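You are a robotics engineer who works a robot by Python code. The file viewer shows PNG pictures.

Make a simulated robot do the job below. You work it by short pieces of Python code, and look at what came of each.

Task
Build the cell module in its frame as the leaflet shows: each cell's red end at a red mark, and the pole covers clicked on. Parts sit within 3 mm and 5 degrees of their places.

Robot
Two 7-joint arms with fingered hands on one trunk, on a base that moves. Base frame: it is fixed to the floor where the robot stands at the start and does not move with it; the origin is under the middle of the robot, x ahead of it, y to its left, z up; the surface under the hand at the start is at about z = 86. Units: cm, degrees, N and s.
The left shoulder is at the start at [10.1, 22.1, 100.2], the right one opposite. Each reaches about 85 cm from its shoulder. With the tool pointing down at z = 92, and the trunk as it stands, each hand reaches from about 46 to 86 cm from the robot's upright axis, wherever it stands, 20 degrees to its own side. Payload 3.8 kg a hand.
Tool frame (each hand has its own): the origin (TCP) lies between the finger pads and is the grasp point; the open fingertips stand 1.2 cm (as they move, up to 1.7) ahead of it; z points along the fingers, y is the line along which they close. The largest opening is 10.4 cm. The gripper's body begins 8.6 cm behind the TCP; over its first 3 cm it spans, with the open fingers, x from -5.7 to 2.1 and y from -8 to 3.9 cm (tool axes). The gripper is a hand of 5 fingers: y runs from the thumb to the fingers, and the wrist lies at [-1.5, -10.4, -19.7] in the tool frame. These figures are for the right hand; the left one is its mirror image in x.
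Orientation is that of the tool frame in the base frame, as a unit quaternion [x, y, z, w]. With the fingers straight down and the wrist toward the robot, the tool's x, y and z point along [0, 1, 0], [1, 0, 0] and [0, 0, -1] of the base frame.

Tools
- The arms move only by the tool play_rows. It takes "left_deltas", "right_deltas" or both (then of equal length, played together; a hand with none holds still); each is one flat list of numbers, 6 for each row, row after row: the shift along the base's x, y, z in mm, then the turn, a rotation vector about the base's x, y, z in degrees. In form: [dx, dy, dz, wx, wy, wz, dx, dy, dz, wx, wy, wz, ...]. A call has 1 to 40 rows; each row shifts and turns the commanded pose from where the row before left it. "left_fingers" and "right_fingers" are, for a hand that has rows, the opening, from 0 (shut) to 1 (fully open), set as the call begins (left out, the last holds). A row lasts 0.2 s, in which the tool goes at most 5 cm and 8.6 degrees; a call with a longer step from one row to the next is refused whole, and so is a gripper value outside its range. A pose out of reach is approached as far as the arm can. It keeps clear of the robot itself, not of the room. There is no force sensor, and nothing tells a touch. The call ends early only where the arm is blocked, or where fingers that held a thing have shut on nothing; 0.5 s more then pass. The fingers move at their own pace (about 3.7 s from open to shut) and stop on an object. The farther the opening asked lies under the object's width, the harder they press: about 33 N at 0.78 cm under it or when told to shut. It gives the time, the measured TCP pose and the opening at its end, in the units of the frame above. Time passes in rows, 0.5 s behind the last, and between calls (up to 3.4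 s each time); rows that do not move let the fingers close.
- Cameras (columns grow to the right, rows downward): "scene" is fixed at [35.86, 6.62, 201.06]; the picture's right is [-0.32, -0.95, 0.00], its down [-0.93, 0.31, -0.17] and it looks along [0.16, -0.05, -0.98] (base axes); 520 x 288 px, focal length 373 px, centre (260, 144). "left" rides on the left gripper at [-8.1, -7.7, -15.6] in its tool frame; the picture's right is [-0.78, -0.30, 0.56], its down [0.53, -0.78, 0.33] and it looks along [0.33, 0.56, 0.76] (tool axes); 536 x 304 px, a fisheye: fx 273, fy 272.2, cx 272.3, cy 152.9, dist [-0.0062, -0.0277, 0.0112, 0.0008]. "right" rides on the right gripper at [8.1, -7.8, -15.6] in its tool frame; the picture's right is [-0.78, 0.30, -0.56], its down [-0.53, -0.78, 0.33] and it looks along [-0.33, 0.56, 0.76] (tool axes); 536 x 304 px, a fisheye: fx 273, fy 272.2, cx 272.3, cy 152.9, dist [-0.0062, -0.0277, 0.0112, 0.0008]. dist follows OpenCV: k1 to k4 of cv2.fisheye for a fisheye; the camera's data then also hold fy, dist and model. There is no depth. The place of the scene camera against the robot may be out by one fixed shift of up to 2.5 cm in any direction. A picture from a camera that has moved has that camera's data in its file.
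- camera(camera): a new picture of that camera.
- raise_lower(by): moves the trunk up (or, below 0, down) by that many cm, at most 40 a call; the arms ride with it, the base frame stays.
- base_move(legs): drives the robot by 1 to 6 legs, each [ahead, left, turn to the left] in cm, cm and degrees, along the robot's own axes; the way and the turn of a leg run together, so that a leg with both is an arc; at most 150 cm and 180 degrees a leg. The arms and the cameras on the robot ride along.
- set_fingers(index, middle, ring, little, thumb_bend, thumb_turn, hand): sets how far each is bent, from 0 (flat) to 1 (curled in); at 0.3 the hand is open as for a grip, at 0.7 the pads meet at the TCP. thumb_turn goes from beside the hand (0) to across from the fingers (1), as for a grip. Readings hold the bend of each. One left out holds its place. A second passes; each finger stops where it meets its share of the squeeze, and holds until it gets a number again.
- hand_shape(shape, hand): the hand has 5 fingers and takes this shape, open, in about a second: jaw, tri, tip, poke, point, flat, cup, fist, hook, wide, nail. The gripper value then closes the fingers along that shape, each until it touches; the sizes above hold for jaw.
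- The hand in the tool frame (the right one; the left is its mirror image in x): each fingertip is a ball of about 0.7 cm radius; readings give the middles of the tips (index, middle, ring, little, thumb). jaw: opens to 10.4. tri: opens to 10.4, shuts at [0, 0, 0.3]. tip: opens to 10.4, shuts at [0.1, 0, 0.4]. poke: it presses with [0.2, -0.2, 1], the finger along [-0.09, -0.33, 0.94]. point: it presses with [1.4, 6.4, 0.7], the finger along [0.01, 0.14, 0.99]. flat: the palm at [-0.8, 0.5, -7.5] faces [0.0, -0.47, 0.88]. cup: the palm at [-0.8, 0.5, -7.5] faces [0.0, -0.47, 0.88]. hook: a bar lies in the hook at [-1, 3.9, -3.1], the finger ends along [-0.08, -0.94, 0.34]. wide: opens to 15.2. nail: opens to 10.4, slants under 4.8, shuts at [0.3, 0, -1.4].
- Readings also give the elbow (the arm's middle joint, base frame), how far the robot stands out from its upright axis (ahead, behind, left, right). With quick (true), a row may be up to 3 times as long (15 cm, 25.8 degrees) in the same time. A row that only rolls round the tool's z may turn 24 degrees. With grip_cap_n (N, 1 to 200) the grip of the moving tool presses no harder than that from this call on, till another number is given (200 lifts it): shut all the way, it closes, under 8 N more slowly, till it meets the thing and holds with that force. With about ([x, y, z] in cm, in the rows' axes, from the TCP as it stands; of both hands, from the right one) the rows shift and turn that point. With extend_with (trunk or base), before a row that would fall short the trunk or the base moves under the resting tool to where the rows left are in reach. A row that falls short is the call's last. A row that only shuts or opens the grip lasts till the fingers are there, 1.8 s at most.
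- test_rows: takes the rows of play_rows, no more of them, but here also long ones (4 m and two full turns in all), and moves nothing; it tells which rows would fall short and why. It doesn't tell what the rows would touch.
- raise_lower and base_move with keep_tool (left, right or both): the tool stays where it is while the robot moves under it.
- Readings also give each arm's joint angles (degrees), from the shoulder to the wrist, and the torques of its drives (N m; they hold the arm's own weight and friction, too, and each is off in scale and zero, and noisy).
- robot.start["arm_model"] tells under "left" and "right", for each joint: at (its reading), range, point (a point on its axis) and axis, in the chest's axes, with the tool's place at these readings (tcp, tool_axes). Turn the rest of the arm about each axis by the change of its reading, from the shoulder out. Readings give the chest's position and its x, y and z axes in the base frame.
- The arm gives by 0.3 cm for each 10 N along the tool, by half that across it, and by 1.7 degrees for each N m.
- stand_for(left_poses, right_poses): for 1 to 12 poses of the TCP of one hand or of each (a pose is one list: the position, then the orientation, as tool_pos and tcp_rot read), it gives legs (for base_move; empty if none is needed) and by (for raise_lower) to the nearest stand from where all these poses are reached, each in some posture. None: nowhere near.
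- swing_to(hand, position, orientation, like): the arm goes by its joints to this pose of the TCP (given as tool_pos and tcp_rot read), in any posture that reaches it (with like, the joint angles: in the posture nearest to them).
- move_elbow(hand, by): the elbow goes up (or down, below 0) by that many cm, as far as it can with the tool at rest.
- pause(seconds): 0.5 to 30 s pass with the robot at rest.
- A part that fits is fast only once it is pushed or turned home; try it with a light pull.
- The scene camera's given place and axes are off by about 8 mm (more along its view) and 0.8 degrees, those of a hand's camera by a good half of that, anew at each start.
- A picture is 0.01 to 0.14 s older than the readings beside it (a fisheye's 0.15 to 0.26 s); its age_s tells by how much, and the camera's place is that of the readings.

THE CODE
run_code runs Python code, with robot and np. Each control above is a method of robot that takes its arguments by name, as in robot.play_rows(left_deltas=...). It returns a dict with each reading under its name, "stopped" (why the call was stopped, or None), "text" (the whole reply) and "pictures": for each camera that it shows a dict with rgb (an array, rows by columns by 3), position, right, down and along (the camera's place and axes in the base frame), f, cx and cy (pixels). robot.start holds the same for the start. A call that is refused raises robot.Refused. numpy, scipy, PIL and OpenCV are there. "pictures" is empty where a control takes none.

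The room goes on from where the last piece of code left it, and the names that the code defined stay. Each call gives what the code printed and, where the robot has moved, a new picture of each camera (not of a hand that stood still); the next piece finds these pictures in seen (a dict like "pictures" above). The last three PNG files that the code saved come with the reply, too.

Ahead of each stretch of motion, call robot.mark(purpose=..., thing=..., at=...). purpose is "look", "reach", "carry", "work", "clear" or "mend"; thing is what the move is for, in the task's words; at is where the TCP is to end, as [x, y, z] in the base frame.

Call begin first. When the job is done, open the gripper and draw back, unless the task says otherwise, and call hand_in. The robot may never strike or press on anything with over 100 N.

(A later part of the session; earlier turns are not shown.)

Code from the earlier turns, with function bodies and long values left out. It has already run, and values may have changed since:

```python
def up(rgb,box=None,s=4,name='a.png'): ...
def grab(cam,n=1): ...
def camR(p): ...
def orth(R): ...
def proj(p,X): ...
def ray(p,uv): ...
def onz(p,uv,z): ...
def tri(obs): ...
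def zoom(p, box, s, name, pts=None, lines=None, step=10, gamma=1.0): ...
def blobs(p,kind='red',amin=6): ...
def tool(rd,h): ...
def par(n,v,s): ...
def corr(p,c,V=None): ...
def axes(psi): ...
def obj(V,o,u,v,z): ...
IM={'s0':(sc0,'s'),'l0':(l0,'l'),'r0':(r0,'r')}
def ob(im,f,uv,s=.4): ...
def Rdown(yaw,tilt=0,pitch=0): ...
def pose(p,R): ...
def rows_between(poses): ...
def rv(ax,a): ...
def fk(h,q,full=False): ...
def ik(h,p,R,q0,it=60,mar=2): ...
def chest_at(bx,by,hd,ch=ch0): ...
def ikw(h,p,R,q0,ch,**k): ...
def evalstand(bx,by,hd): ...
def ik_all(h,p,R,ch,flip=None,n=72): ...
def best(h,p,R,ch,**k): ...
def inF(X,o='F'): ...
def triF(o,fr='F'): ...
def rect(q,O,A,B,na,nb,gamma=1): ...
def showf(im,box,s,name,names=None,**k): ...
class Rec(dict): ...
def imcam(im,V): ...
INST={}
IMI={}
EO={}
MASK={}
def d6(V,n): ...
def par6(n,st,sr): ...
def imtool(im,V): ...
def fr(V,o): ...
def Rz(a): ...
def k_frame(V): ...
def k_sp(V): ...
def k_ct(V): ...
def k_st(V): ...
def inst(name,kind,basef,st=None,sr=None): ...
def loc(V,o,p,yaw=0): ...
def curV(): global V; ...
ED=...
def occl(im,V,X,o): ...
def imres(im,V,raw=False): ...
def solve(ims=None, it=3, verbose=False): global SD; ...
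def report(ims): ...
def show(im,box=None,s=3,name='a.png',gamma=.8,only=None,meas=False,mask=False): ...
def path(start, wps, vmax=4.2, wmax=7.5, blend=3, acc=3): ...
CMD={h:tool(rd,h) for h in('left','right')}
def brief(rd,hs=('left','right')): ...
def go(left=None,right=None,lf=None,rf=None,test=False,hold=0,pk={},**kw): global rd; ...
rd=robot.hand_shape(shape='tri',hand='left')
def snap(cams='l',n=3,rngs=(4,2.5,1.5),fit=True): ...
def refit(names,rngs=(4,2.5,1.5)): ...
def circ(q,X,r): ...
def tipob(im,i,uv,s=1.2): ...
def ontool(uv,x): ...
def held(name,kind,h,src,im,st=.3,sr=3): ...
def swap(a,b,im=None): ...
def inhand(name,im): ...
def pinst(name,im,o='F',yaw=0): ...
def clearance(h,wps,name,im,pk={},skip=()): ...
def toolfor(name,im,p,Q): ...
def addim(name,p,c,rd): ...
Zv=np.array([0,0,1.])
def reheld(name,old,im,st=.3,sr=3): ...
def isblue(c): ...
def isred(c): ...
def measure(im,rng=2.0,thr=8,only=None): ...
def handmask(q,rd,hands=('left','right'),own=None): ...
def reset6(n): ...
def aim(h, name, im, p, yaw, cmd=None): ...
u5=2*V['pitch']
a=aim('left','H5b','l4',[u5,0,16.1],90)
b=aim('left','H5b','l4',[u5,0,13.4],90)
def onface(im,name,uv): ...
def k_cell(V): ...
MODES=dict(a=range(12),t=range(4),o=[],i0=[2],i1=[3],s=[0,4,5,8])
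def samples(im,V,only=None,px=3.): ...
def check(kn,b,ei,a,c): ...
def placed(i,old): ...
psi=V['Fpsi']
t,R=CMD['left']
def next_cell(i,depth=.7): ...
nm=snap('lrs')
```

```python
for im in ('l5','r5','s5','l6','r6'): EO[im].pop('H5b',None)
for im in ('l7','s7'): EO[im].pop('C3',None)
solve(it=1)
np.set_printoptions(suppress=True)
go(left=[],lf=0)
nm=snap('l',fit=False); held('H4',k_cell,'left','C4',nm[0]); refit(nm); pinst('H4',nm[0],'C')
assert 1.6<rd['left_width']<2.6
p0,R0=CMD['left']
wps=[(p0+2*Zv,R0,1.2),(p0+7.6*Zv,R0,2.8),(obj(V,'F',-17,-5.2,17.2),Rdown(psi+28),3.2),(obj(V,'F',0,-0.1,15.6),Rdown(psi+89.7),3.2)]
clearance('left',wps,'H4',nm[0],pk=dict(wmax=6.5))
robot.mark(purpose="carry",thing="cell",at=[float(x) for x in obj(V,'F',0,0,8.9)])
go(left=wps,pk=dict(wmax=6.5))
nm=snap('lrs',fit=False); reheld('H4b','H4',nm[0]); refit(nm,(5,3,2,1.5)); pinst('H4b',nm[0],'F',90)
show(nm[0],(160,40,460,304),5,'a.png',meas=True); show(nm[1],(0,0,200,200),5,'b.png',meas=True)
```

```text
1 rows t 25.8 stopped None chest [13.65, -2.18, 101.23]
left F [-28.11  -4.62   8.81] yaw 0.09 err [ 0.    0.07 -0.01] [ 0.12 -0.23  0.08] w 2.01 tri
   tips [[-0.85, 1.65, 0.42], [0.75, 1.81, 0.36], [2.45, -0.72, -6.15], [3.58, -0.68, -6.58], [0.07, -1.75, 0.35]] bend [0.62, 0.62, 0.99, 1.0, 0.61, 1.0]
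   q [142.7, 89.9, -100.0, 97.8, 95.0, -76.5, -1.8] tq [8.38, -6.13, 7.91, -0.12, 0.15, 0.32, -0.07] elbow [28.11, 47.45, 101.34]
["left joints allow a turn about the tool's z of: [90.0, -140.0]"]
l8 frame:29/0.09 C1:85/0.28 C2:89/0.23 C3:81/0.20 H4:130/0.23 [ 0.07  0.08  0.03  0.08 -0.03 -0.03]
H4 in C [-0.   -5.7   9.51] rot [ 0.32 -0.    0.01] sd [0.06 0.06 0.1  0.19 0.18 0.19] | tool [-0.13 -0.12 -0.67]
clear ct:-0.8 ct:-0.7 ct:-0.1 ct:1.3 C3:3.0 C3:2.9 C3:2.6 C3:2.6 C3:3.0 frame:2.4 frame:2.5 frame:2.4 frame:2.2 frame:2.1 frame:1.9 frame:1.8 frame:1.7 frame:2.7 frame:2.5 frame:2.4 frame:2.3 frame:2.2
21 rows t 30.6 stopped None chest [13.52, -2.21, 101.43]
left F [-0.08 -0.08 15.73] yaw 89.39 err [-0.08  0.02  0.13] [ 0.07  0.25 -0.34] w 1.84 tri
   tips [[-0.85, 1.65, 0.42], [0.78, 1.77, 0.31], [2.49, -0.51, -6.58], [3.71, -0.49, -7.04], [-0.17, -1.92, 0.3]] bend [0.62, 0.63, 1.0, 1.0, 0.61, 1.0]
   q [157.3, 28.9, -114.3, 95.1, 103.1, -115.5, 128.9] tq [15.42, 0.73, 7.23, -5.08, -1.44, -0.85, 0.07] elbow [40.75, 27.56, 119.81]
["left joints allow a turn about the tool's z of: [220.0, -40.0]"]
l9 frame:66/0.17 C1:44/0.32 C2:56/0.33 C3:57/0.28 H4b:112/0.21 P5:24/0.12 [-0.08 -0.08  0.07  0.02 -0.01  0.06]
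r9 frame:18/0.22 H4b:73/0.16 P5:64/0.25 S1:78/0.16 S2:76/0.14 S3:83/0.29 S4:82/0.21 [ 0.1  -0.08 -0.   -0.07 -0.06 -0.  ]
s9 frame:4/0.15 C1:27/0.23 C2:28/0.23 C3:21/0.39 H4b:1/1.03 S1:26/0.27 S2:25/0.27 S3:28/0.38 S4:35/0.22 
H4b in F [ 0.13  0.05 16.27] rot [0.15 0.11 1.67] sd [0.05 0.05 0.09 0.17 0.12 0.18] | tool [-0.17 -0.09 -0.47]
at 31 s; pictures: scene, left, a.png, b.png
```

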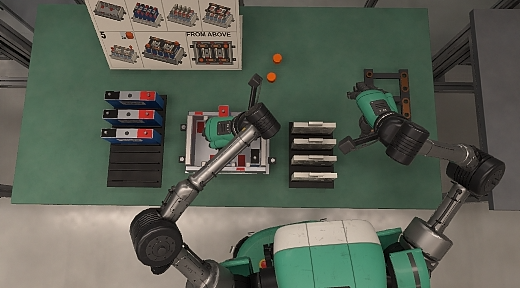

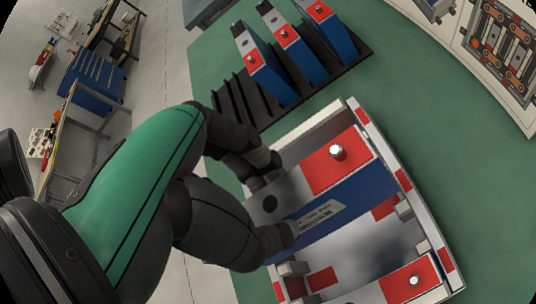

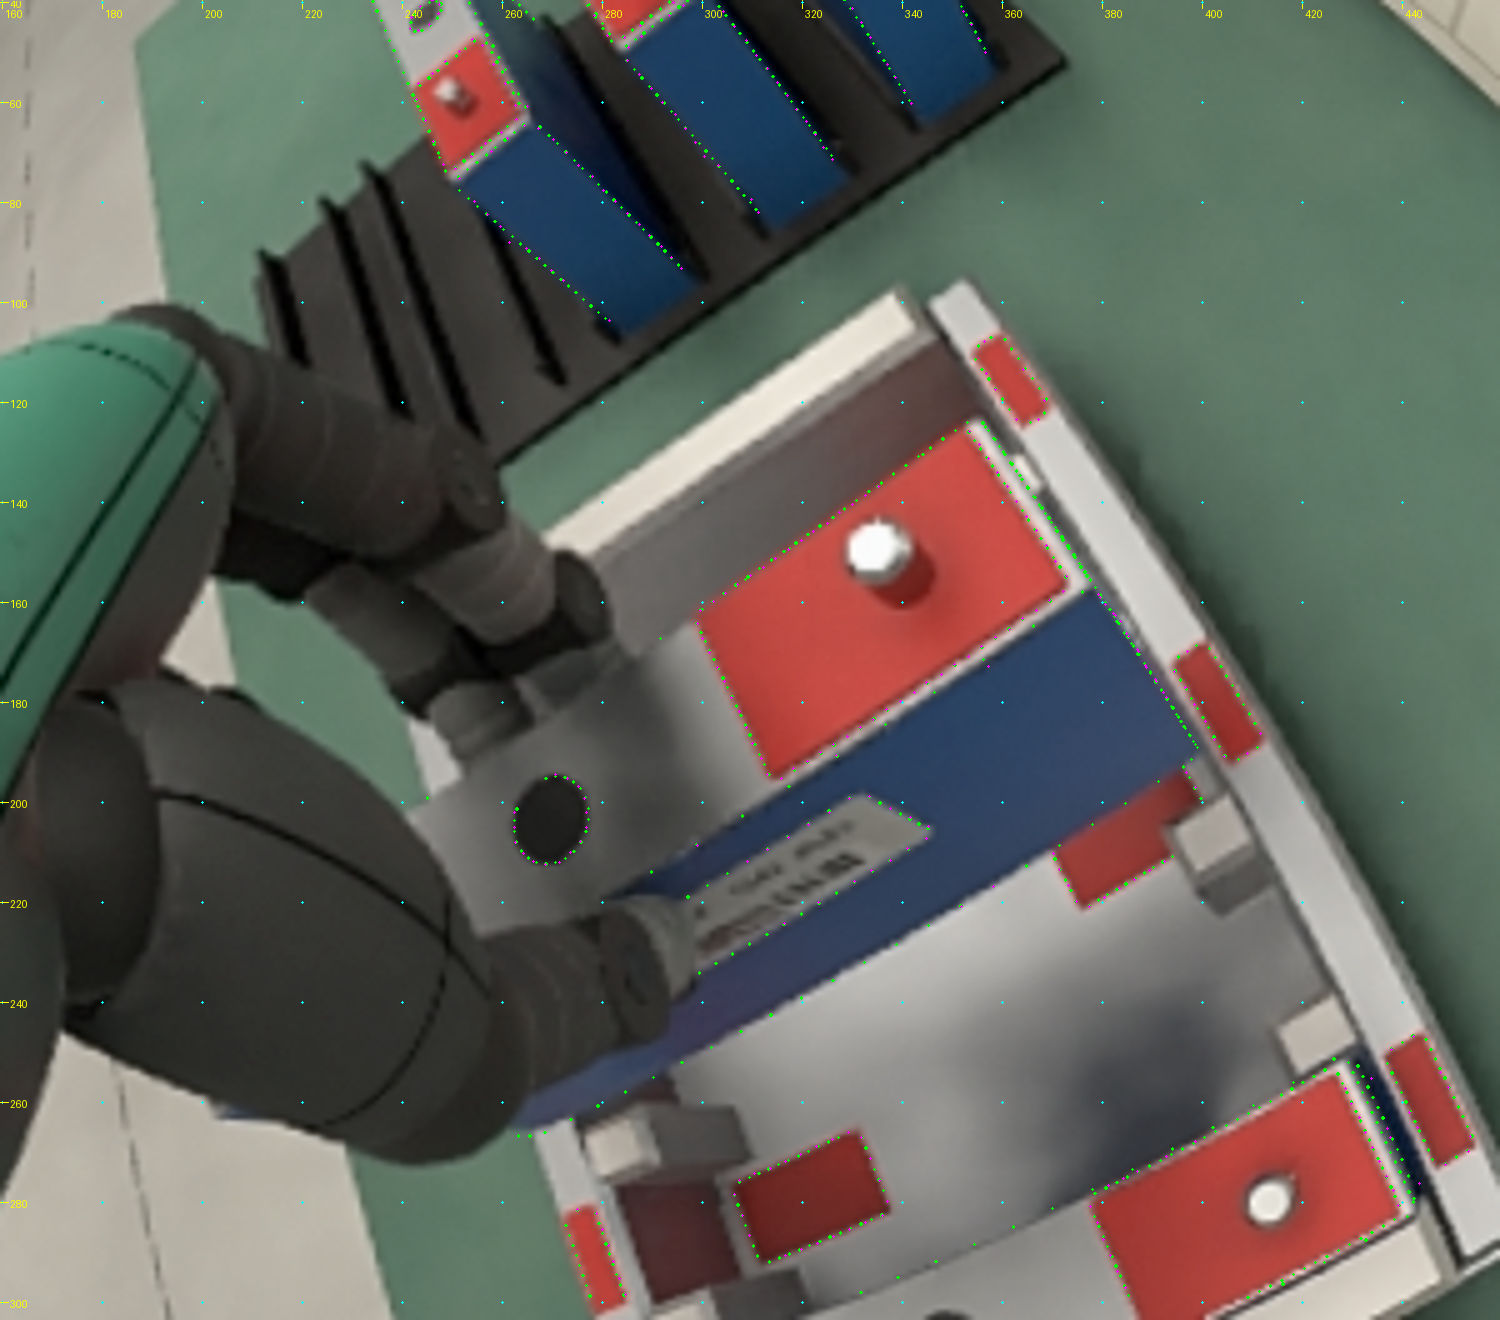

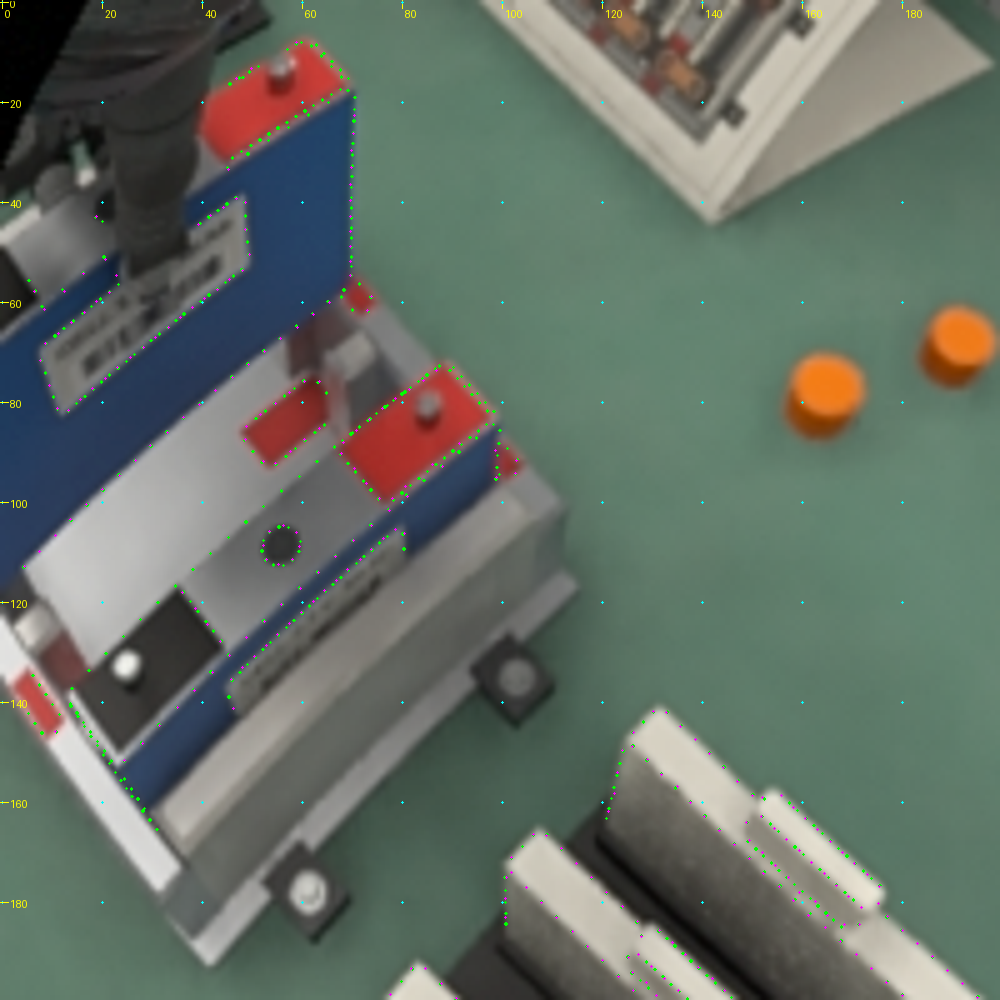

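```python
def insert(name,im,i,ztop,z0=15.2):
    u=(i-3)*V['pitch']; yaw=90 if i%2 else -90
    w=[(*aim('left',name,im,[u,0,z],yaw),s) for z,s in ((z0,.7),(13.6,.8),(ztop+.8,1.4),(ztop,.5))]
    go(left=w,pk=dict(blend=1.5))
insert('H4b',nm[0],3,V['ch']-.08)
nm=snap('lr',fit=False); reheld('H4c','H4b',nm[0],.15,1.5); refit(nm,(3,2,1.5)); pinst('H4c',nm[0],'F',90); print(V['ch'])
```

```text
10 rows t 32.9 stopped None chest [13.5, -2.22, 101.44]
left F [-0.2  -0.13  9.  ] yaw 88.23 err [-0.08  0.02  0.24] [-0.11  0.3   0.16] w 1.84 tri
   tips [[-0.85, 1.65, 0.42], [0.78, 1.77, 0.31], [2.49, -0.51, -6.58], [3.71, -0.49, -7.04], [-0.18, -1.86, 0.31]] bend [0.62, 0.62, 1.0, 1.0, 0.61, 1.0]
   q [153.0, 31.2, -117.4, 102.9, 100.2, -109.0, 134.6] tq [14.72, -0.47, 6.92, -4.91, -1.08, -1.04, -0.06] elbow [42.4, 28.63, 117.48]
["left joints allow a turn about the tool's z of: [280.0, -60.0]"]
l10 frame:87/0.15 C1:16/0.16 C2:38/0.16 C3:55/0.25 H4c:118/0.26 P5:32/0.19 [ 0.04 -0.05  0.04 -0.04  0.04  0.  ]
r10 frame:7/0.16 H4c:29/0.14 P5:62/0.22 S1:77/0.14 S2:77/0.15 S3:83/0.23 S4:83/0.22 [ 0.12 -0.05  0.   -0.05 -0.1   0.03]
H4c in F [-0.04  0.02  9.53] rot [-0.12 -0.25 -0.52] sd [0.05 0.05 0.08 0.17 0.13 0.17] | tool [-0.1  -0.12 -0.48]
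9.506946599174219
at 33 s; pictures: scene, left
```

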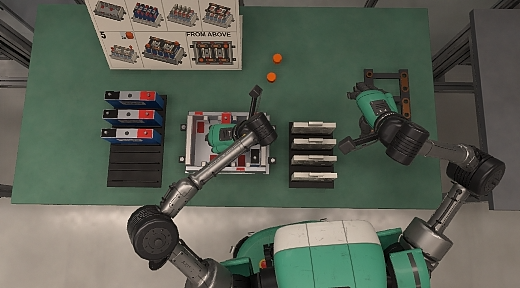

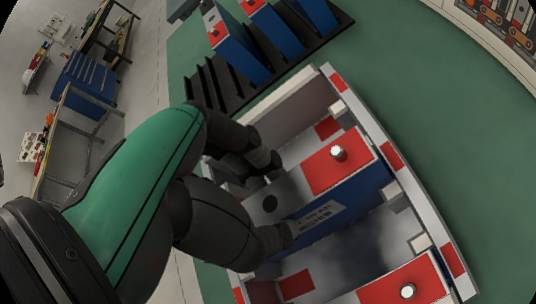

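```python
t,R=CMD['left']
robot.mark(purpose="clear",thing="cell",at=[float(x) for x in t+4*Zv])
go(left=[],lf=.325)
placed(3,'H4c')
psi=V['Fpsi']
def next_cell(i,depth=.7,up=5):
    t,R=CMD['left']; g=obj(V,'C',0,(3-i)*V['cp']-.12,V['ch']-depth)
    robot.mark(purpose="reach",thing="cell",at=[float(x) for x in g])
    go(left=[(t+2*Zv,R,1.5),(t+up*Zv,R,2.5),(g+up*Zv,Rdown(psi)),(g+2*Zv,Rdown(psi),2),(g,Rdown(psi),1.)],pk=dict(blend=2))
next_cell(3)
nm=snap('lrs'); pinst('P3',nm[0],'F',90); e=inF(imtool(nm[0],V)[0],'C'); print(e)
assert abs(e[0])<.3 and abs(e[1])<.35 and abs(e[2]-8.85)<.3
go(left=[],lf=0)
nm=snap('l',fit=False); held('H3',k_cell,'left','C3',nm[0]); refit(nm); pinst('H3',nm[0],'C')
assert 1.6<rd['left_width']<2.6
p0,R0=CMD['left']
wps=[(p0+2*Zv,R0,1.2),(p0+7.6*Zv,R0,2.8),(obj(V,'F',-20,0.,17.2),Rdown(psi+25),3.2),(obj(V,'F',-2*V['pitch']-.08,-0.1,16.3),Rdown(psi+89),3.2)]
clearance('left',wps,'H3',nm[0],pk=dict(wmax=6.5))
robot.mark(purpose="carry",thing="cell",at=[float(x) for x in obj(V,'F',-2*V['pitch'],0,8.9)])
go(left=wps,pk=dict(wmax=6.5))
nm=snap('lrs',fit=False); reheld('H3b','H3',nm[0]); refit(nm,(5,3,2,1.5)); pinst('H3b',nm[0],'F',90)
show(nm[0],(160,40,460,304),4,'a.png',meas=True)
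```

```text
1 rows t 34.4 stopped None chest [13.61, -2.08, 101.52]
left F [-0.2  -0.15  8.99] yaw 88.20 err [-0.08 -0.    0.23] [-0.11  0.3   0.16] w 3.44 tri
   tips [[-0.94, 2.41, 0.36], [0.88, 2.38, 0.39], [2.52, -0.66, -5.87], [3.55, -0.77, -6.3], [0.0, -2.49, 0.36]] bend [0.56, 0.57, 0.97, 0.97, 0.56, 1.0]
   q [152.9, 31.2, -117.4, 102.9, 100.1, -109.0, 134.5] tq [13.09, -0.74, 5.92, -3.59, -0.65, -0.51, -0.06] elbow [42.44, 28.57, 117.43]
["left joints allow a turn about the tool's z of: [280.0, -60.0]"]
20 rows t 38.9 stopped None chest [13.46, -2.16, 101.34]
left F [-28.16   0.65   8.83] yaw 0.09 err [-0.07 -0.23  0.03] [-0.07 -0.09  0.09] w 3.4 tri
   tips [[-0.94, 2.41, 0.36], [0.86, 2.25, 0.34], [2.51, -0.7, -5.55], [3.69, -0.81, -6.15], [0.0, -2.49, 0.36]] bend [0.56, 0.58, 0.95, 0.96, 0.56, 1.0]
   q [139.7, 79.7, -101.6, 88.0, 96.4, -71.9, -2.2] tq [9.12, -5.42, 7.52, -0.27, -0.07, 0.73, -0.02] elbow [32.29, 45.64, 103.61]
["left joints allow a turn about the tool's z of: [80.0, -150.0]"]
l11 frame:11/0.24 C1:95/0.28 C2:81/0.52 C3:135/0.25 P3:7/0.08 [-0.05  0.1   0.12 -0.06 -0.09 -0.12]
r11 frame:13/0.17 C1:1/0.43 C2:2/0.41 P3:74/0.18 P5:45/0.20 S1:77/0.14 S2:76/0.16 S3:82/0.22 S4:82/0.22 [ 0.07 -0.1   0.02 -0.01 -0.07 -0.06]
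s11 frame:18/0.29 C1:26/0.21 C2:27/0.33 C3:17/0.16 P3:15/0.28 P5:14/0.31 S1:26/0.28 S2:23/0.27 S3:27/0.37 S4:36/0.23 
P3 in F [0.01 0.01 9.51] rot [ 0.    0.01 -0.62] sd [0.03 0.03 0.04 0.2  0.19 0.28] | tool [-28.26  -0.55  -0.48]
[-0.1528482  -0.44878566  8.96835337]
Traceback (most recent call last):
  File "code26", line 13, in <module>
    assert abs(e[0])<.3 and abs(e[1])<.35 and abs(e[2]-8.85)<.3
           ^^^^^^^^^^^^^^^^^^^^^^^^^^^^^^^^^^^^^^^^^^^^^^^^^^^^
AssertionError
at 39 s; pictures: scene, left
```

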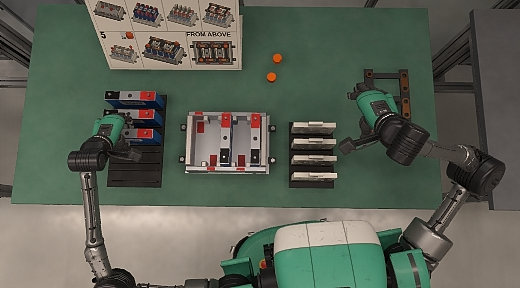

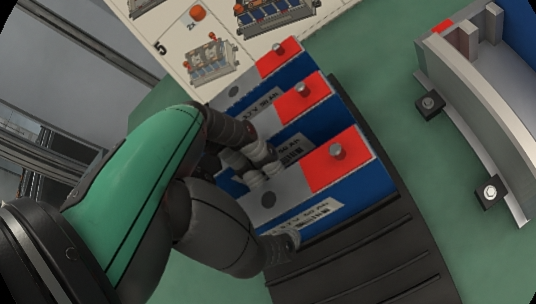

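```python
for im in ('l11','s11'): EO[im].pop('C2',None)
solve(['l11','s11'],it=1)
go(left=[],lf=0)
nm=snap('l',fit=False); held('H3',k_cell,'left','C3',nm[0]); refit(nm); pinst('H3',nm[0],'C')
assert 1.6<rd['left_width']<2.6
p0,R0=CMD['left']
wps=[(p0+2*Zv,R0,1.2),(p0+7.6*Zv,R0,2.8),(obj(V,'F',-20,0.,17.2),Rdown(psi+25),3.2),(obj(V,'F',-2*V['pitch']-.08,-0.1,16.3),Rdown(psi+89),3.2)]
clearance('left',wps,'H3',nm[0],pk=dict(wmax=6.5))
robot.mark(purpose="carry",thing="cell",at=[float(x) for x in obj(V,'F',-2*V['pitch'],0,8.9)])
go(left=wps,pk=dict(wmax=6.5))
nm=snap('lrs',fit=False); reheld('H3b','H3',nm[0]); refit(nm,(5,3,2,1.5)); pinst('H3b',nm[0],'F',90)
show(nm[0],(160,40,460,304),4,'a.png',meas=True)
```

```text
1 rows t 40.6 stopped None chest [13.49, -2.15, 101.33]
left F [-28.12   0.82   8.91] yaw 0.22 err [-0.02 -0.05  0.08] [ 0.06 -0.32  0.18] w 2.31 tri
   tips [[-0.87, 2.01, 0.36], [0.81, 1.99, 0.33], [2.52, -0.66, -6.08], [3.66, -0.81, -6.66], [-0.01, -1.52, 0.16]] bend [0.6, 0.6, 0.99, 1.0, 0.62, 1.0]
   q [139.7, 79.7, -101.6, 88.0, 96.4, -71.9, -2.2] tq [10.15, -6.2, 8.27, -0.73, -0.03, 0.56, -0.03] elbow [32.29, 45.64, 103.61]
["left joints allow a turn about the tool's z of: [80.0, -150.0]"]
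l12 frame:11/0.46 C1:86/0.24 C2:77/0.22 H3:126/0.17 P3:7/0.08 [ 0.09 -0.05 -0.1  -0.04  0.1  -0.1 ]
H3 in C [ 0.01 -0.01  9.52] rot [-0.26 -0.22 -0.05] sd [0.04 0.05 0.08 0.18 0.18 0.18] | tool [-0.02  0.07 -0.72]
clear ct:-0.7 ct:-0.7 ct:-0.1 ct:1.2 C2:2.9 C2:2.8 C2:2.6 C2:2.5 C2:2.8 frame:3.0 frame:2.5 frame:2.4 frame:2.3 frame:2.2 frame:2.1 frame:2.0 frame:2.0 frame:1.9 frame:1.8 frame:1.7 frame:1.7 frame:1.7
21 rows t 45.9 stopped None chest [13.63, -2.12, 101.48]
left F [-8.84 -0.38 16.41] yaw 88.70 err [-0.13 -0.28  0.11] [-0.08 -0.24 -0.32] w 2.26 tri
   tips [[-0.86, 2.04, 0.32], [0.81, 1.99, 0.33], [2.57, -0.38, -6.52], [3.73, -0.49, -7.01], [-0.01, -1.52, 0.16]] bend [0.6, 0.6, 1.0, 1.0, 0.63, 1.0]
   q [158.1, 40.6, -116.2, 96.0, 93.8, -115.4, 117.3] tq [16.02, -2.41, 8.15, -4.61, -1.42, -0.74, 0.08] elbow [39.96, 33.31, 117.43]
["left joints allow a turn about the tool's z of: [200.0, -40.0]"]
l13 frame:54/0.17 C1:70/0.25 C2:63/0.36 H3b:126/0.18 P3:37/0.21 [ 0.03  0.06 -0.01 -0.01 -0.04  0.01]
r13 frame:9/0.20 H3b:23/0.20 P3:78/0.21 P5:48/0.25 S1:78/0.14 S2:75/0.14 S3:83/0.22 S4:83/0.22 [ 0.04  0.08 -0.02  0.   -0.   -0.05]
s13 frame:3/0.31 C1:26/0.20 C2:22/0.30 H3b:2/0.63 P3:1/0.27 P5:14/0.29 S1:26/0.26 S2:24/0.28 S3:29/0.38 S4:36/0.23 
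H3b in F [-8.95 -0.06 16.93] rot [-1.02 -0.35 -2.02] sd [0.04 0.04 0.07 0.13 0.13 0.17] | tool [-0.32  0.04 -0.54]
at 46 s; pictures: scene, left, a.png
```

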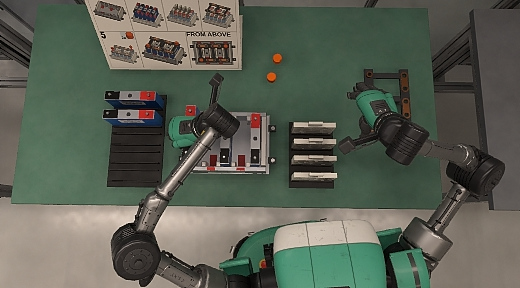

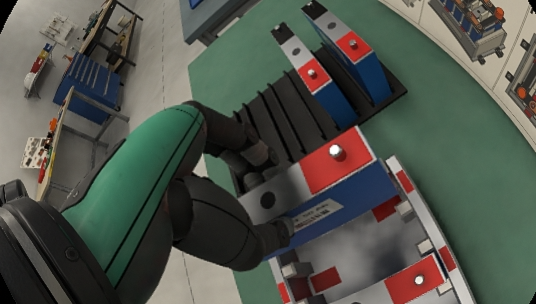

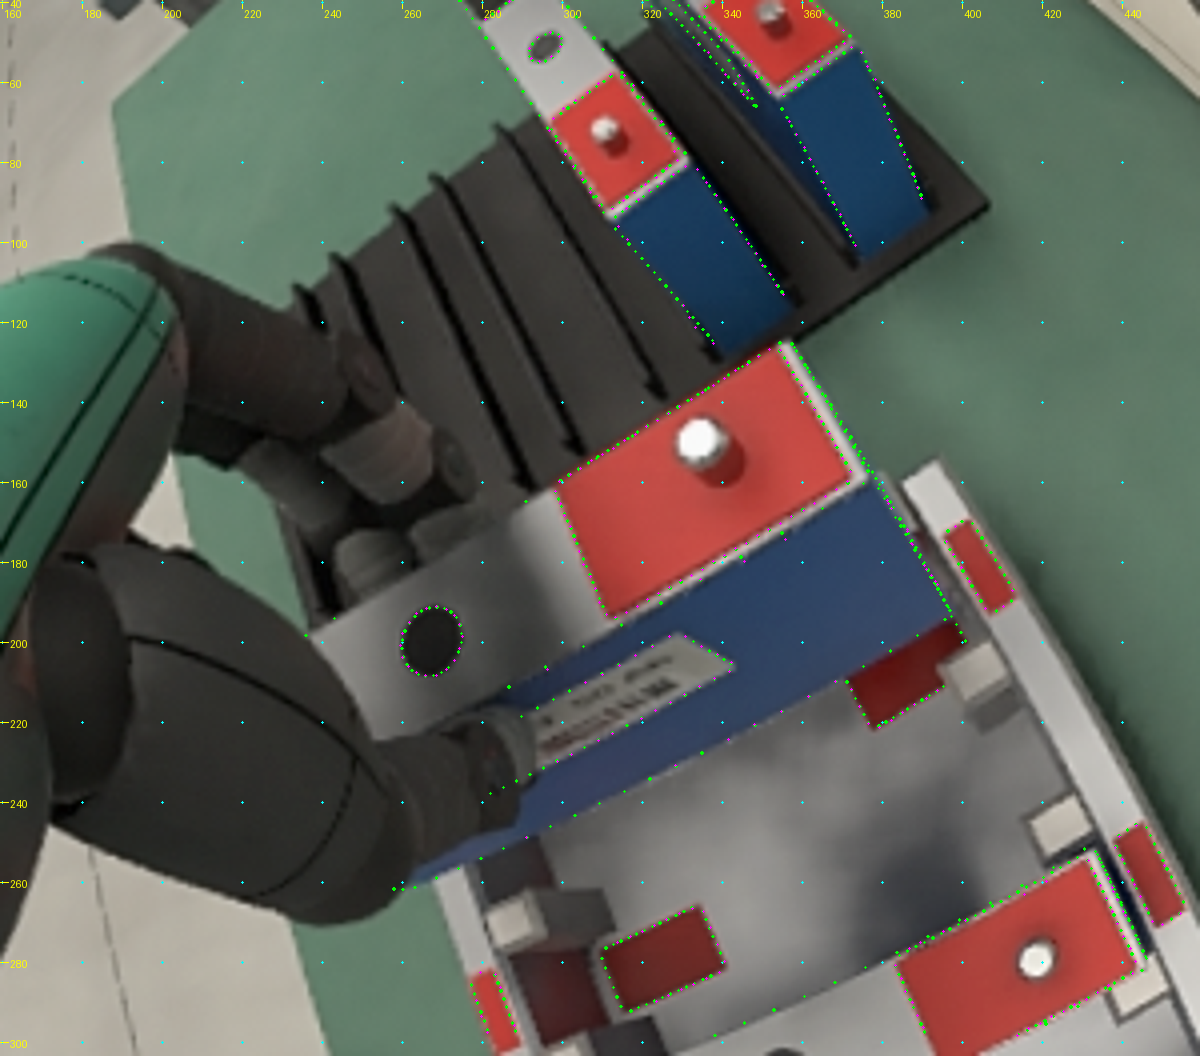

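```python
u=-2*V['pitch']
go(left=[(*aim('left','H3b',nm[0],[u,0,z],90),s) for z,s in ((16.0,.7),(14.7,.9))],pk=dict(blend=1.5))
nm=snap('lr',fit=False); reheld('H3c','H3b',nm[0],.15,1.5); refit(nm,(3,2,1.5)); pinst('H3c',nm[0],'F',90)
def insert(name,im,i,ztop,z0=15.2):
    u=(i-3)*V['pitch']; yaw=90 if i%2 else -90
    w=[(*aim('left',name,im,[u,0,z],yaw),s) for z,s in ((z0,.5),(13.6,.8),(ztop+.8,1.4),(ztop,.5))]
    go(left=w,pk=dict(blend=1.5))
e=inF(INST['H3c'][1](V,nm[0])[0]); assert abs(e[0]-u)<.35 and abs(e[1])<.4
insert('H3c',nm[0],1,V['ch']-.08,z0=14.5)
nm=snap('lr',fit=False); reheld('H3d','H3c',nm[0],.15,1.5); refit(nm,(3,2,1.5)); pinst('H3d',nm[0],'F',90); print(V['ch'])
```

```text
5 rows t 47.4 stopped None chest [13.64, -2.13, 101.48]
left F [-8.4  -0.15 14.06] yaw 91.03 err [ 0.   -0.13 -0.  ] [-0.35 -0.13 -0.03] w 2.26 tri
   tips [[-0.86, 2.04, 0.32], [0.81, 1.99, 0.33], [2.57, -0.38, -6.52], [3.73, -0.49, -7.01], [-0.01, -1.52, 0.16]] bend [0.6, 0.6, 1.0, 1.0, 0.63, 1.0]
   q [156.2, 41.0, -116.7, 98.6, 93.4, -114.5, 122.8] tq [15.34, -2.94, 8.34, -4.57, -1.34, -0.86, 0.08] elbow [40.33, 33.37, 116.88]
["left joints allow a turn about the tool's z of: [210.0, -50.0]"]
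l14 frame:45/0.11 C1:69/0.27 C2:71/0.34 H3c:110/0.14 P3:27/0.19 [ 0.06  0.12 -0.    0.01  0.04 -0.08]
r14 frame:11/0.17 H3c:31/0.18 P3:71/0.25 P5:51/0.20 S1:78/0.15 S2:76/0.17 S3:81/0.22 S4:82/0.21 [ 0.03  0.08 -0.02  0.01 -0.01 -0.05]
H3c in F [-8.6  -0.08 14.71] rot [-0.2  -0.25  0.05] sd [0.04 0.04 0.07 0.19 0.15 0.18] | tool [-0.08  0.05 -0.64]
8 rows t 49.2 stopped None chest [13.59, -2.12, 101.53]
left F [-8.5  -0.05  8.89] yaw 91.01 err [-0.06 -0.1   0.09] [-0.05  0.06  0.02] w 2.09 tri
   tips [[-0.95, 2.05, 0.43], [0.91, 2.03, 0.39], [2.57, -0.38, -6.52], [3.73, -0.49, -7.01], [-0.01, -1.52, 0.16]] bend [0.6, 0.6, 1.0, 1.0, 0.63, 1.0]
   q [152.7, 42.5, -119.4, 103.7, 91.0, -110.0, 127.9] tq [15.18, -3.02, 8.48, -4.45, -1.26, -0.77, 0.07] elbow [40.91, 33.77, 115.34]
["left joints allow a turn about the tool's z of: [250.0, -70.0]"]
l15 frame:59/0.15 C1:57/0.35 C2:74/0.35 H3d:116/0.16 P3:33/0.22 [-0.06  0.07  0.11 -0.1  -0.04  0.02]
r15 frame:7/0.26 C1:1/0.39 H3d:30/0.22 P3:84/0.20 P5:50/0.24 S1:77/0.14 S2:77/0.15 S3:83/0.22 S4:83/0.23 [ 0.09  0.07 -0.01  0.01 -0.01 -0.03]
H3d in F [-8.67  0.07  9.52] rot [-0.05 -0.02 -0.02] sd [0.04 0.04 0.06 0.18 0.13 0.16] | tool [-0.21  0.12 -0.52]
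9.509425655214937
at 49 s; pictures: scene, left
```

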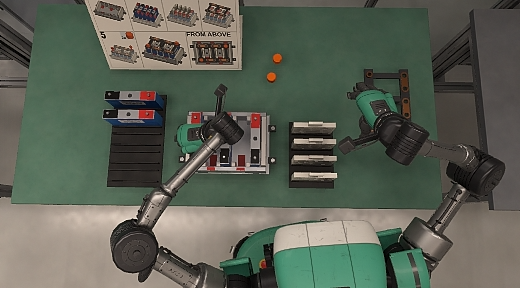

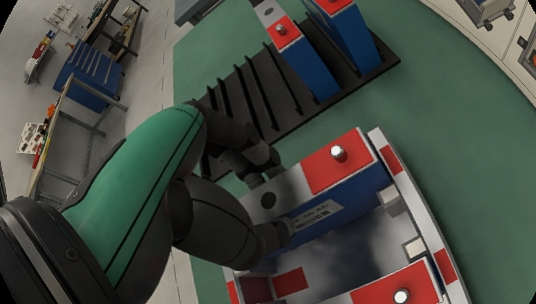

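```python
t,R=CMD['left']
robot.mark(purpose="clear",thing="cell",at=[float(x) for x in t+4*Zv])
go(left=[],lf=.325)
placed(1,'H3d')
psi=V['Fpsi']
def next_cell(i,depth=.7,up=5):
    t,R=CMD['left']; g=obj(V,'C',0,(3-i)*V['cp'],V['ch']-depth); h=obj(V,'F',0,0,13.6)[2]
    robot.mark(purpose="reach",thing="cell",at=[float(x) for x in g])
    go(left=[(t+2*Zv,R,1.5),(np.r_[t[:2],h],R,2.5),(np.r_[g[:2],h],Rdown(psi)),(g+2*Zv,Rdown(psi),2),(g,Rdown(psi),1.)],pk=dict(blend=2),lf=.325)
next_cell(2,.42)
nm=snap('lrs'); pinst('P1',nm[0],'F',90); e=inF(imtool(nm[0],V)[0],'C')-[0,V['cp'],V['ch']]; print(e)
assert abs(e[0])<.3 and abs(e[1])<.45 and abs(e[2]+.42)<.15
go(left=[],lf=0)
nm=snap('l',fit=False); held('H2',k_cell,'left','C2',nm[0]); refit(nm); pinst('H2',nm[0],'C')
```

```text
1 rows t 51.4 stopped None chest [13.45, -2.18, 101.46]
left F [-8.61 -0.04  8.92] yaw 91.02 err [-0.16 -0.09  0.12] [-0.05  0.06  0.02] w 3.4 tri
   tips [[-0.92, 2.35, 0.46], [0.89, 2.43, 0.42], [2.5, -0.67, -5.51], [3.6, -0.78, -6.13], [0.06, -2.48, 0.26]] bend [0.56, 0.57, 0.95, 0.96, 0.56, 1.0]
   q [152.7, 42.6, -119.5, 103.9, 90.9, -109.9, 128.0] tq [12.91, -2.22, 6.41, -3.28, -0.66, -0.51, -0.04] elbow [40.97, 34.01, 115.48]
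["left joints allow a turn about the tool's z of: [250.0, -70.0]"]
20 rows t 55.9 stopped None chest [13.44, -2.18, 101.45]
left F [-28.16   6.51   9.21] yaw 0.21 err [-0.09 -0.1   0.12] [0.16 0.03 0.21] w 3.35 tri
   tips [[-0.92, 2.35, 0.46], [0.85, 2.25, 0.41], [2.5, -0.67, -5.51], [3.6, -0.78, -6.13], [0.06, -2.48, 0.26]] bend [0.56, 0.58, 0.95, 0.96, 0.56, 1.0]
   q [138.7, 68.2, -105.5, 75.3, 100.1, -67.7, -4.3] tq [11.52, -5.23, 7.37, -0.77, -0.04, 0.71, -0.02] elbow [36.66, 43.02, 106.26]
["left joints allow a turn about the tool's z of: [50.0, -130.0]"]
l16 frame:5/0.37 C1:82/0.22 C2:132/0.16 P1:16/0.23 [ 0.09 -0.01 -0.11 -0.08  0.12  0.07]
r16 frame:12/0.17 C1:1/0.28 C2:2/0.34 P1:40/0.21 P3:84/0.15 P5:44/0.19 S1:78/0.15 S2:76/0.18 S3:83/0.25 S4:80/0.20 [-0.07 -0.04  0.04 -0.01 -0.08  0.02]
s16 frame:12/0.35 C1:17/0.16 C2:15/0.32 P1:13/0.23 P3:15/0.27 P5:12/0.32 S1:26/0.26 S2:24/0.25 S3:28/0.36 S4:36/0.23 
P1 in F [-8.6   0.04  9.54] rot [ 0.   -0.01 -0.03] sd [0.02 0.03 0.03 0.27 0.18 0.39] | tool [-19.54  -6.66  -0.43]
[-0.10897292 -0.0037131  -0.42515754]
1 rows t 57.2 stopped None chest [13.47, -2.2, 101.45]
left F [-27.99   6.54   9.08] yaw 0.11 err [ 0.07 -0.07 -0.  ] [0.   0.   0.11] w 2.2 tri
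   tips [[-0.82, 1.84, 0.43], [0.99, 1.76, 0.34], [2.5, -0.73, -6.03], [3.6, -0.7, -6.59], [0.03, -1.78, 0.3]] bend [0.62, 0.62, 0.98, 0.99, 0.61, 1.0]
   q [138.6, 68.0, -105.5, 75.1, 100.2, -67.6, -4.4] tq [12.39, -4.08, 7.87, -1.35, -0.25, 0.5, -0.14] elbow [37.03, 42.72, 106.2]
["left joints allow a turn about the tool's z of: [50.0, -130.0]"]
l17 frame:3/0.08 C1:87/0.28 H2:131/0.17 P1:18/0.18 [ 0.23  0.08  0.07 -0.02  0.04  0.02]
H2 in C [0.02 5.58 9.5 ] rot [-0.03 -0.16  0.01] sd [0.04 0.04 0.06 0.18 0.19 0.17] | tool [-0.1  -0.16 -0.36]
at 57 s; pictures: scene, left
```

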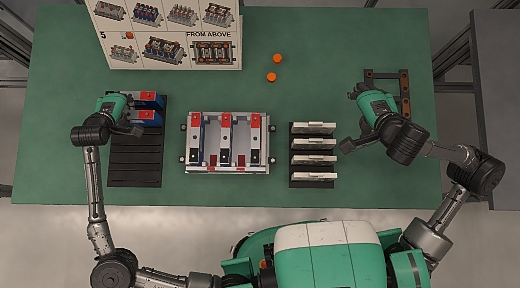

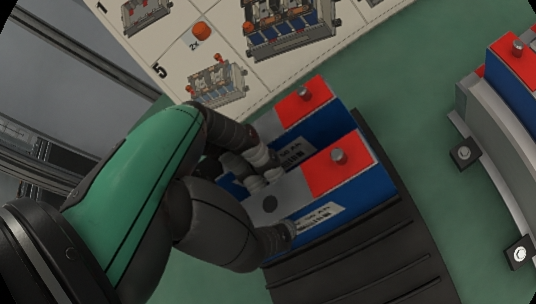

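```python
p0,R0=CMD['left']; u=V['pitch']
wps=[(p0+2*Zv,R0,1.1),(p0+12*Zv,R0,2.6),(obj(V,'F',u+.1,0.1,21.3),Rdown(psi-90),2.8),(obj(V,'F',u+.1,0.1,19.5),Rdown(psi-90),1.2),(obj(V,'F',u+.1,0.1,15.5),Rdown(psi-90),1.6)]
clearance('left',wps,'H2',nm[0],pk=dict(wmax=6.5,blend=2.5))
robot.mark(purpose="carry",thing="cell",at=[float(x) for x in obj(V,'F',u,0,10)])
go(left=wps,pk=dict(wmax=6.5,blend=2.5))
nm=snap('lrs',fit=False); reheld('H2b','H2',nm[0]); refit(nm,(5,3,2,1.5)); pinst('H2b',nm[0],'F',-90)
show(nm[0],(160,40,460,304),4,'a.png',meas=True); show(nm[1],(0,0,160,200),6,'b.png',meas=True)
```

```text
clear ct:-0.6 ct:-0.8 ct:-0.2 ct:1.1 C1:3.0 C1:3.0 C1:3.0 C1:3.5 C1:4.0 C1:3.9 C1:3.8 C1:3.6 P1:3.1 P1:3.1 P1:3.2 P1:2.4 P1:2.1 P1:2.1 P3:2.1 P3:2.2 P3:2.2 P3:2.1 P3:2.5 P3:2.1 P3:1.4 P3:1.4 P3:1.4 P3:1.4
27 rows t 63.8 stopped None chest [13.72, -2.12, 101.51]
left F [ 4.35 -0.1  15.63] yaw -89.78 err [-0.06 -0.2   0.13] [0.19 0.27 0.21] w 2.03 tri
   tips [[-0.82, 1.84, 0.43], [0.96, 1.77, 0.39], [2.47, -0.42, -6.54], [3.7, -0.62, -6.92], [0.21, -1.85, 0.17]] bend [0.62, 0.62, 1.0, 1.0, 0.62, 1.0]
   q [134.1, 47.2, -89.4, 86.0, 137.2, -88.9, -53.6] tq [16.87, -1.68, 10.02, -2.42, 1.16, 0.9, 0.05] elbow [43.24, 35.48, 109.34]
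["left joints allow a turn about the tool's z of: [50.0, -220.0]"]
l18 frame:45/0.14 H2b:135/0.21 P3:51/0.32 P5:7/0.66 S1:69/0.28 S2:80/0.22 S3:93/0.24 S4:97/0.18 [ 0.02 -0.14 -0.09 -0.06 -0.11 -0.09]
r18 frame:6/0.23 H2b:44/0.30 P1:18/0.18 P5:65/0.20 S1:78/0.15 S2:76/0.15 S3:82/0.23 S4:83/0.19 [ 0.04 -0.02 -0.01  0.03  0.01 -0.16]
s18 frame:5/1.13 C1:24/0.24 H2b:7/0.28 P3:5/0.14 P5:7/0.15 S1:26/0.25 S2:24/0.26 S3:29/0.36 S4:36/0.24 
H2b in F [ 4.49  0.12 15.9 ] rot [ 0.44  0.51 -0.5 ] sd [0.03 0.03 0.06 0.14 0.13 0.14] | tool [ 0.12 -0.03 -0.36]
at 64 s; pictures: scene, left, a.png, b.png
```

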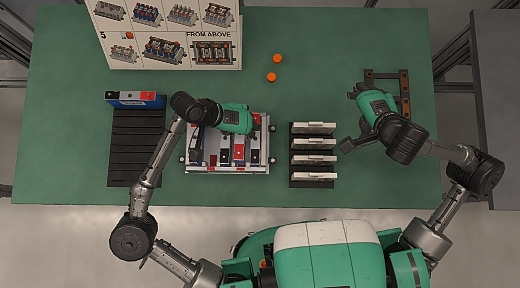

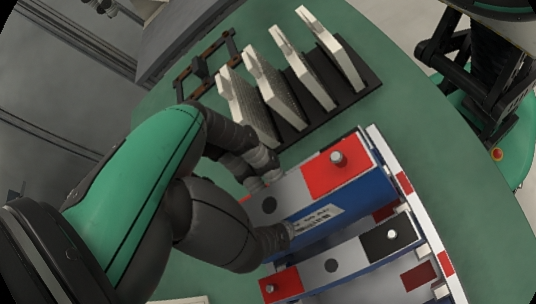

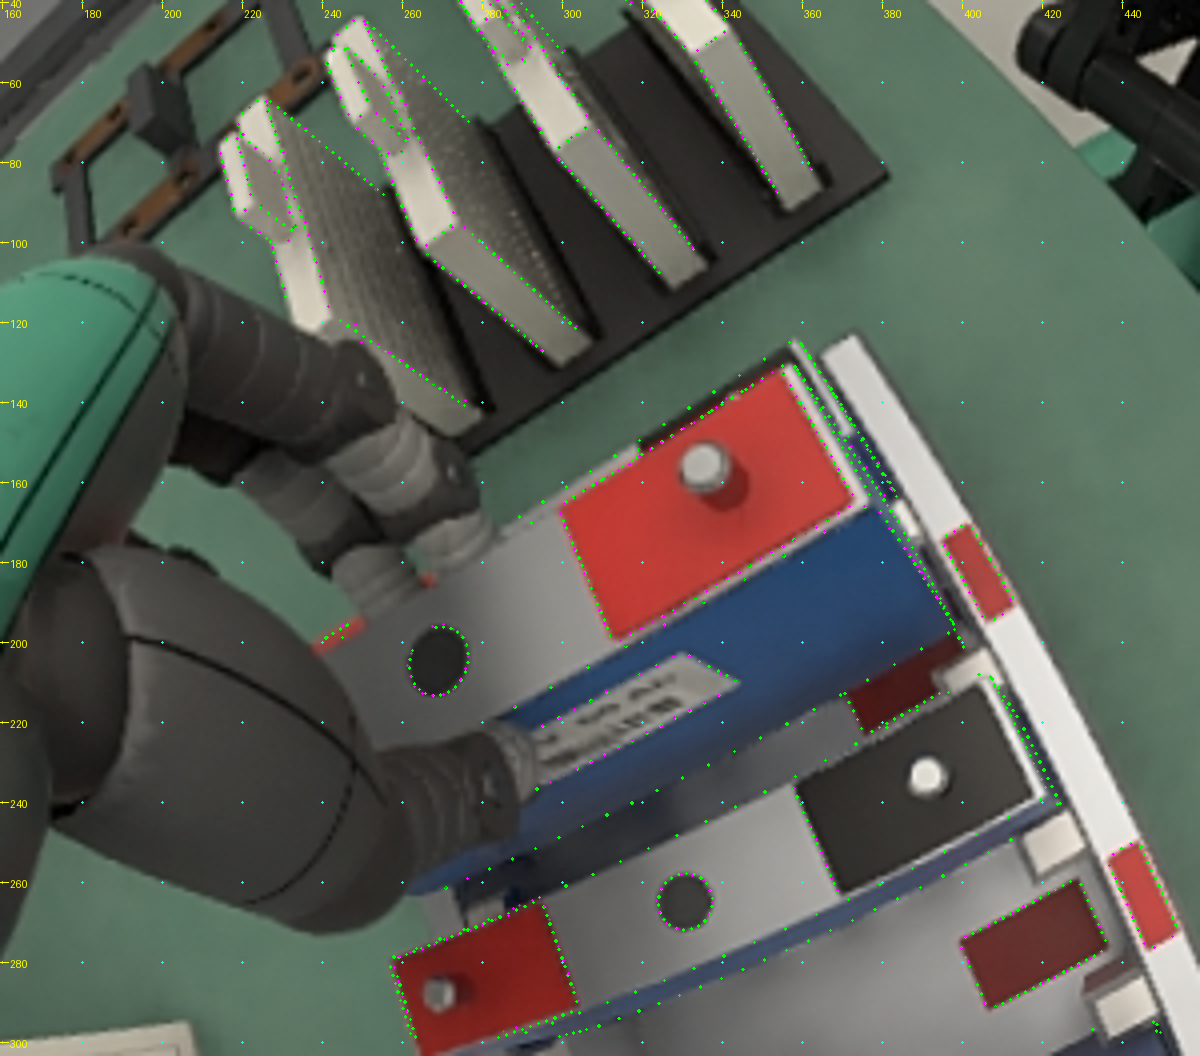

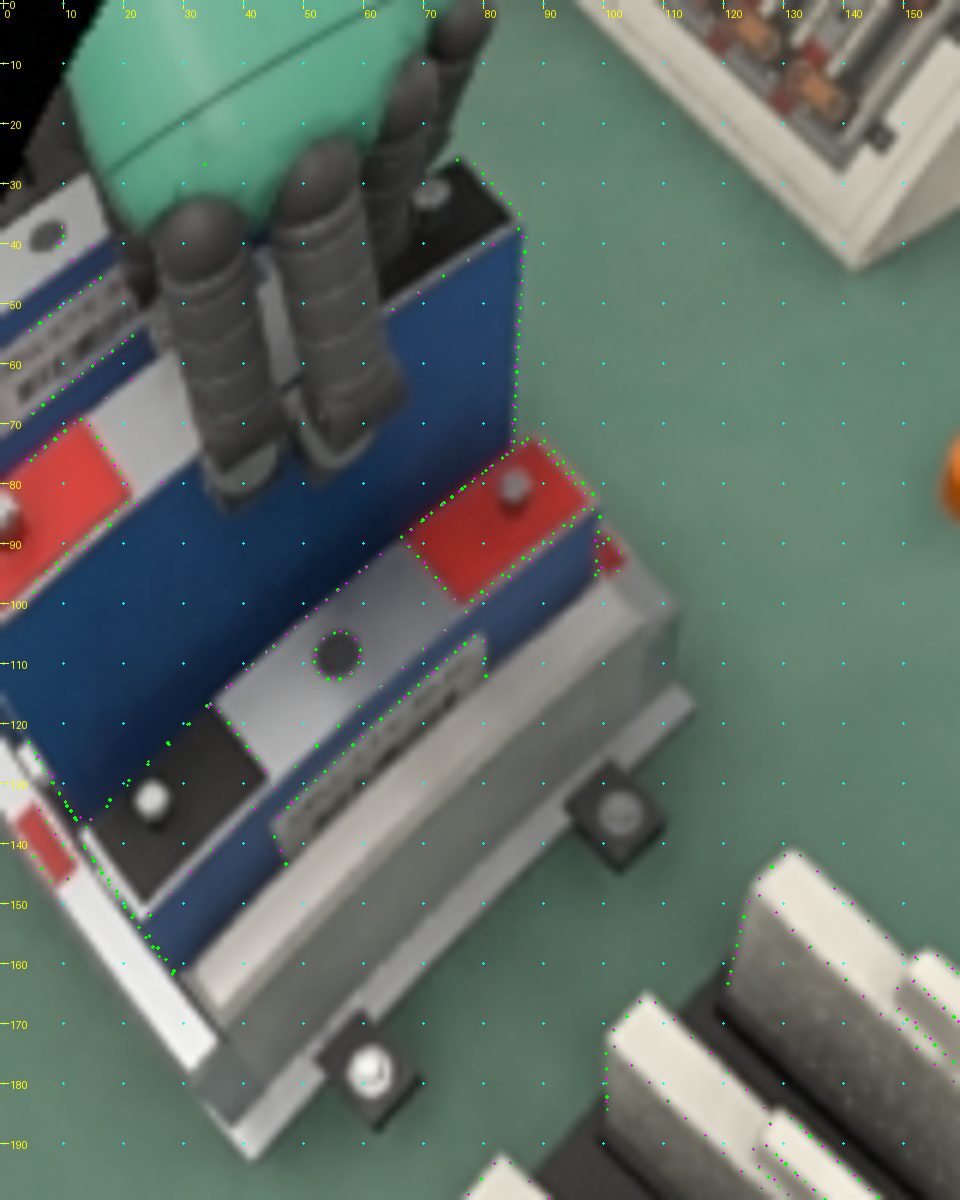

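```python
insert('H2b',nm[0],4,V['ch']+.8)
nm=snap('lr',fit=False); reheld('H2c','H2b',nm[0],.15,1.5); refit(nm,(3,2,1.5)); pinst('H2c',nm[0],'F',-90)
show(nm[1],(0,40,130,170),8,'a.png')
e=inF(INST['H2c'][1](V,nm[0])[0]); assert abs(e[0]-V['pitch'])<.25 and e[2]<10.6
go(left=[],lf=0,grip_cap_n=1.5)
nm=snap('lr',fit=False); reheld('H2d','H2c',nm[0],[.15,.15,.6],1.); refit(nm,(8,5,3,2,1.5)); pinst('H2d',nm[0],'F',-90)
show(nm[0],(160,40,460,304),4,'b.png')
```

```text
9 rows t 65.9 stopped None chest [13.58, -2.13, 101.57]
left F [ 4.44  0.13 11.55] yaw -89.13 err [0.16 0.13 1.67] [ 1.21 -0.51  0.3 ] w 2.15 tri
   tips [[-0.88, 1.55, 0.33], [1.01, 1.72, 0.25], [2.47, -0.42, -6.54], [3.7, -0.62, -6.92], [0.59, -1.89, 0.2]] bend [0.64, 0.64, 1.0, 1.0, 0.62, 1.0]
   q [130.0, 50.5, -90.7, 90.7, 135.5, -83.5, -55.8] tq [3.95, -1.7, -0.21, 3.73, -0.17, -2.59, 0.08] elbow [43.35, 36.57, 107.64]
["left joints allow a turn about the tool's z of: [100.0, -240.0]"]
l19 frame:53/0.13 H2c:27/0.67 P3:60/0.30 P5:19/0.30 S1:80/0.27 S2:89/0.27 S3:93/0.26 S4:66/0.19 [ 0.08 -0.1   0.08 -0.05 -0.    0.06]
r19 frame:3/0.14 H2c:17/0.97 P1:11/0.08 P3:9/0.12 P5:65/0.21 S1:78/0.17 S2:75/0.15 S3:84/0.26 S4:81/0.20 [-0.   -0.01  0.04 -0.02  0.02 -0.06]
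H2c in F [ 4.68  0.53 12.12] rot [-0.    0.74  0.24] sd [0.04 0.03 0.07 0.26 0.33 0.42] | tool [ 0.26  0.18 -0.46]
Traceback (most recent call last):
  File "code31", line 5, in <module>
    e=inF(INST['H2c'][1](V,nm[0])[0]); assert abs(e[0]-V['pitch'])<.25 and e[2]<10.6
                                              ^^^^^^^^^^^^^^^^^^^^^^^^^^^^^^^^^^^^^^
AssertionError
at 66 s; pictures: scene, left, a.png
```

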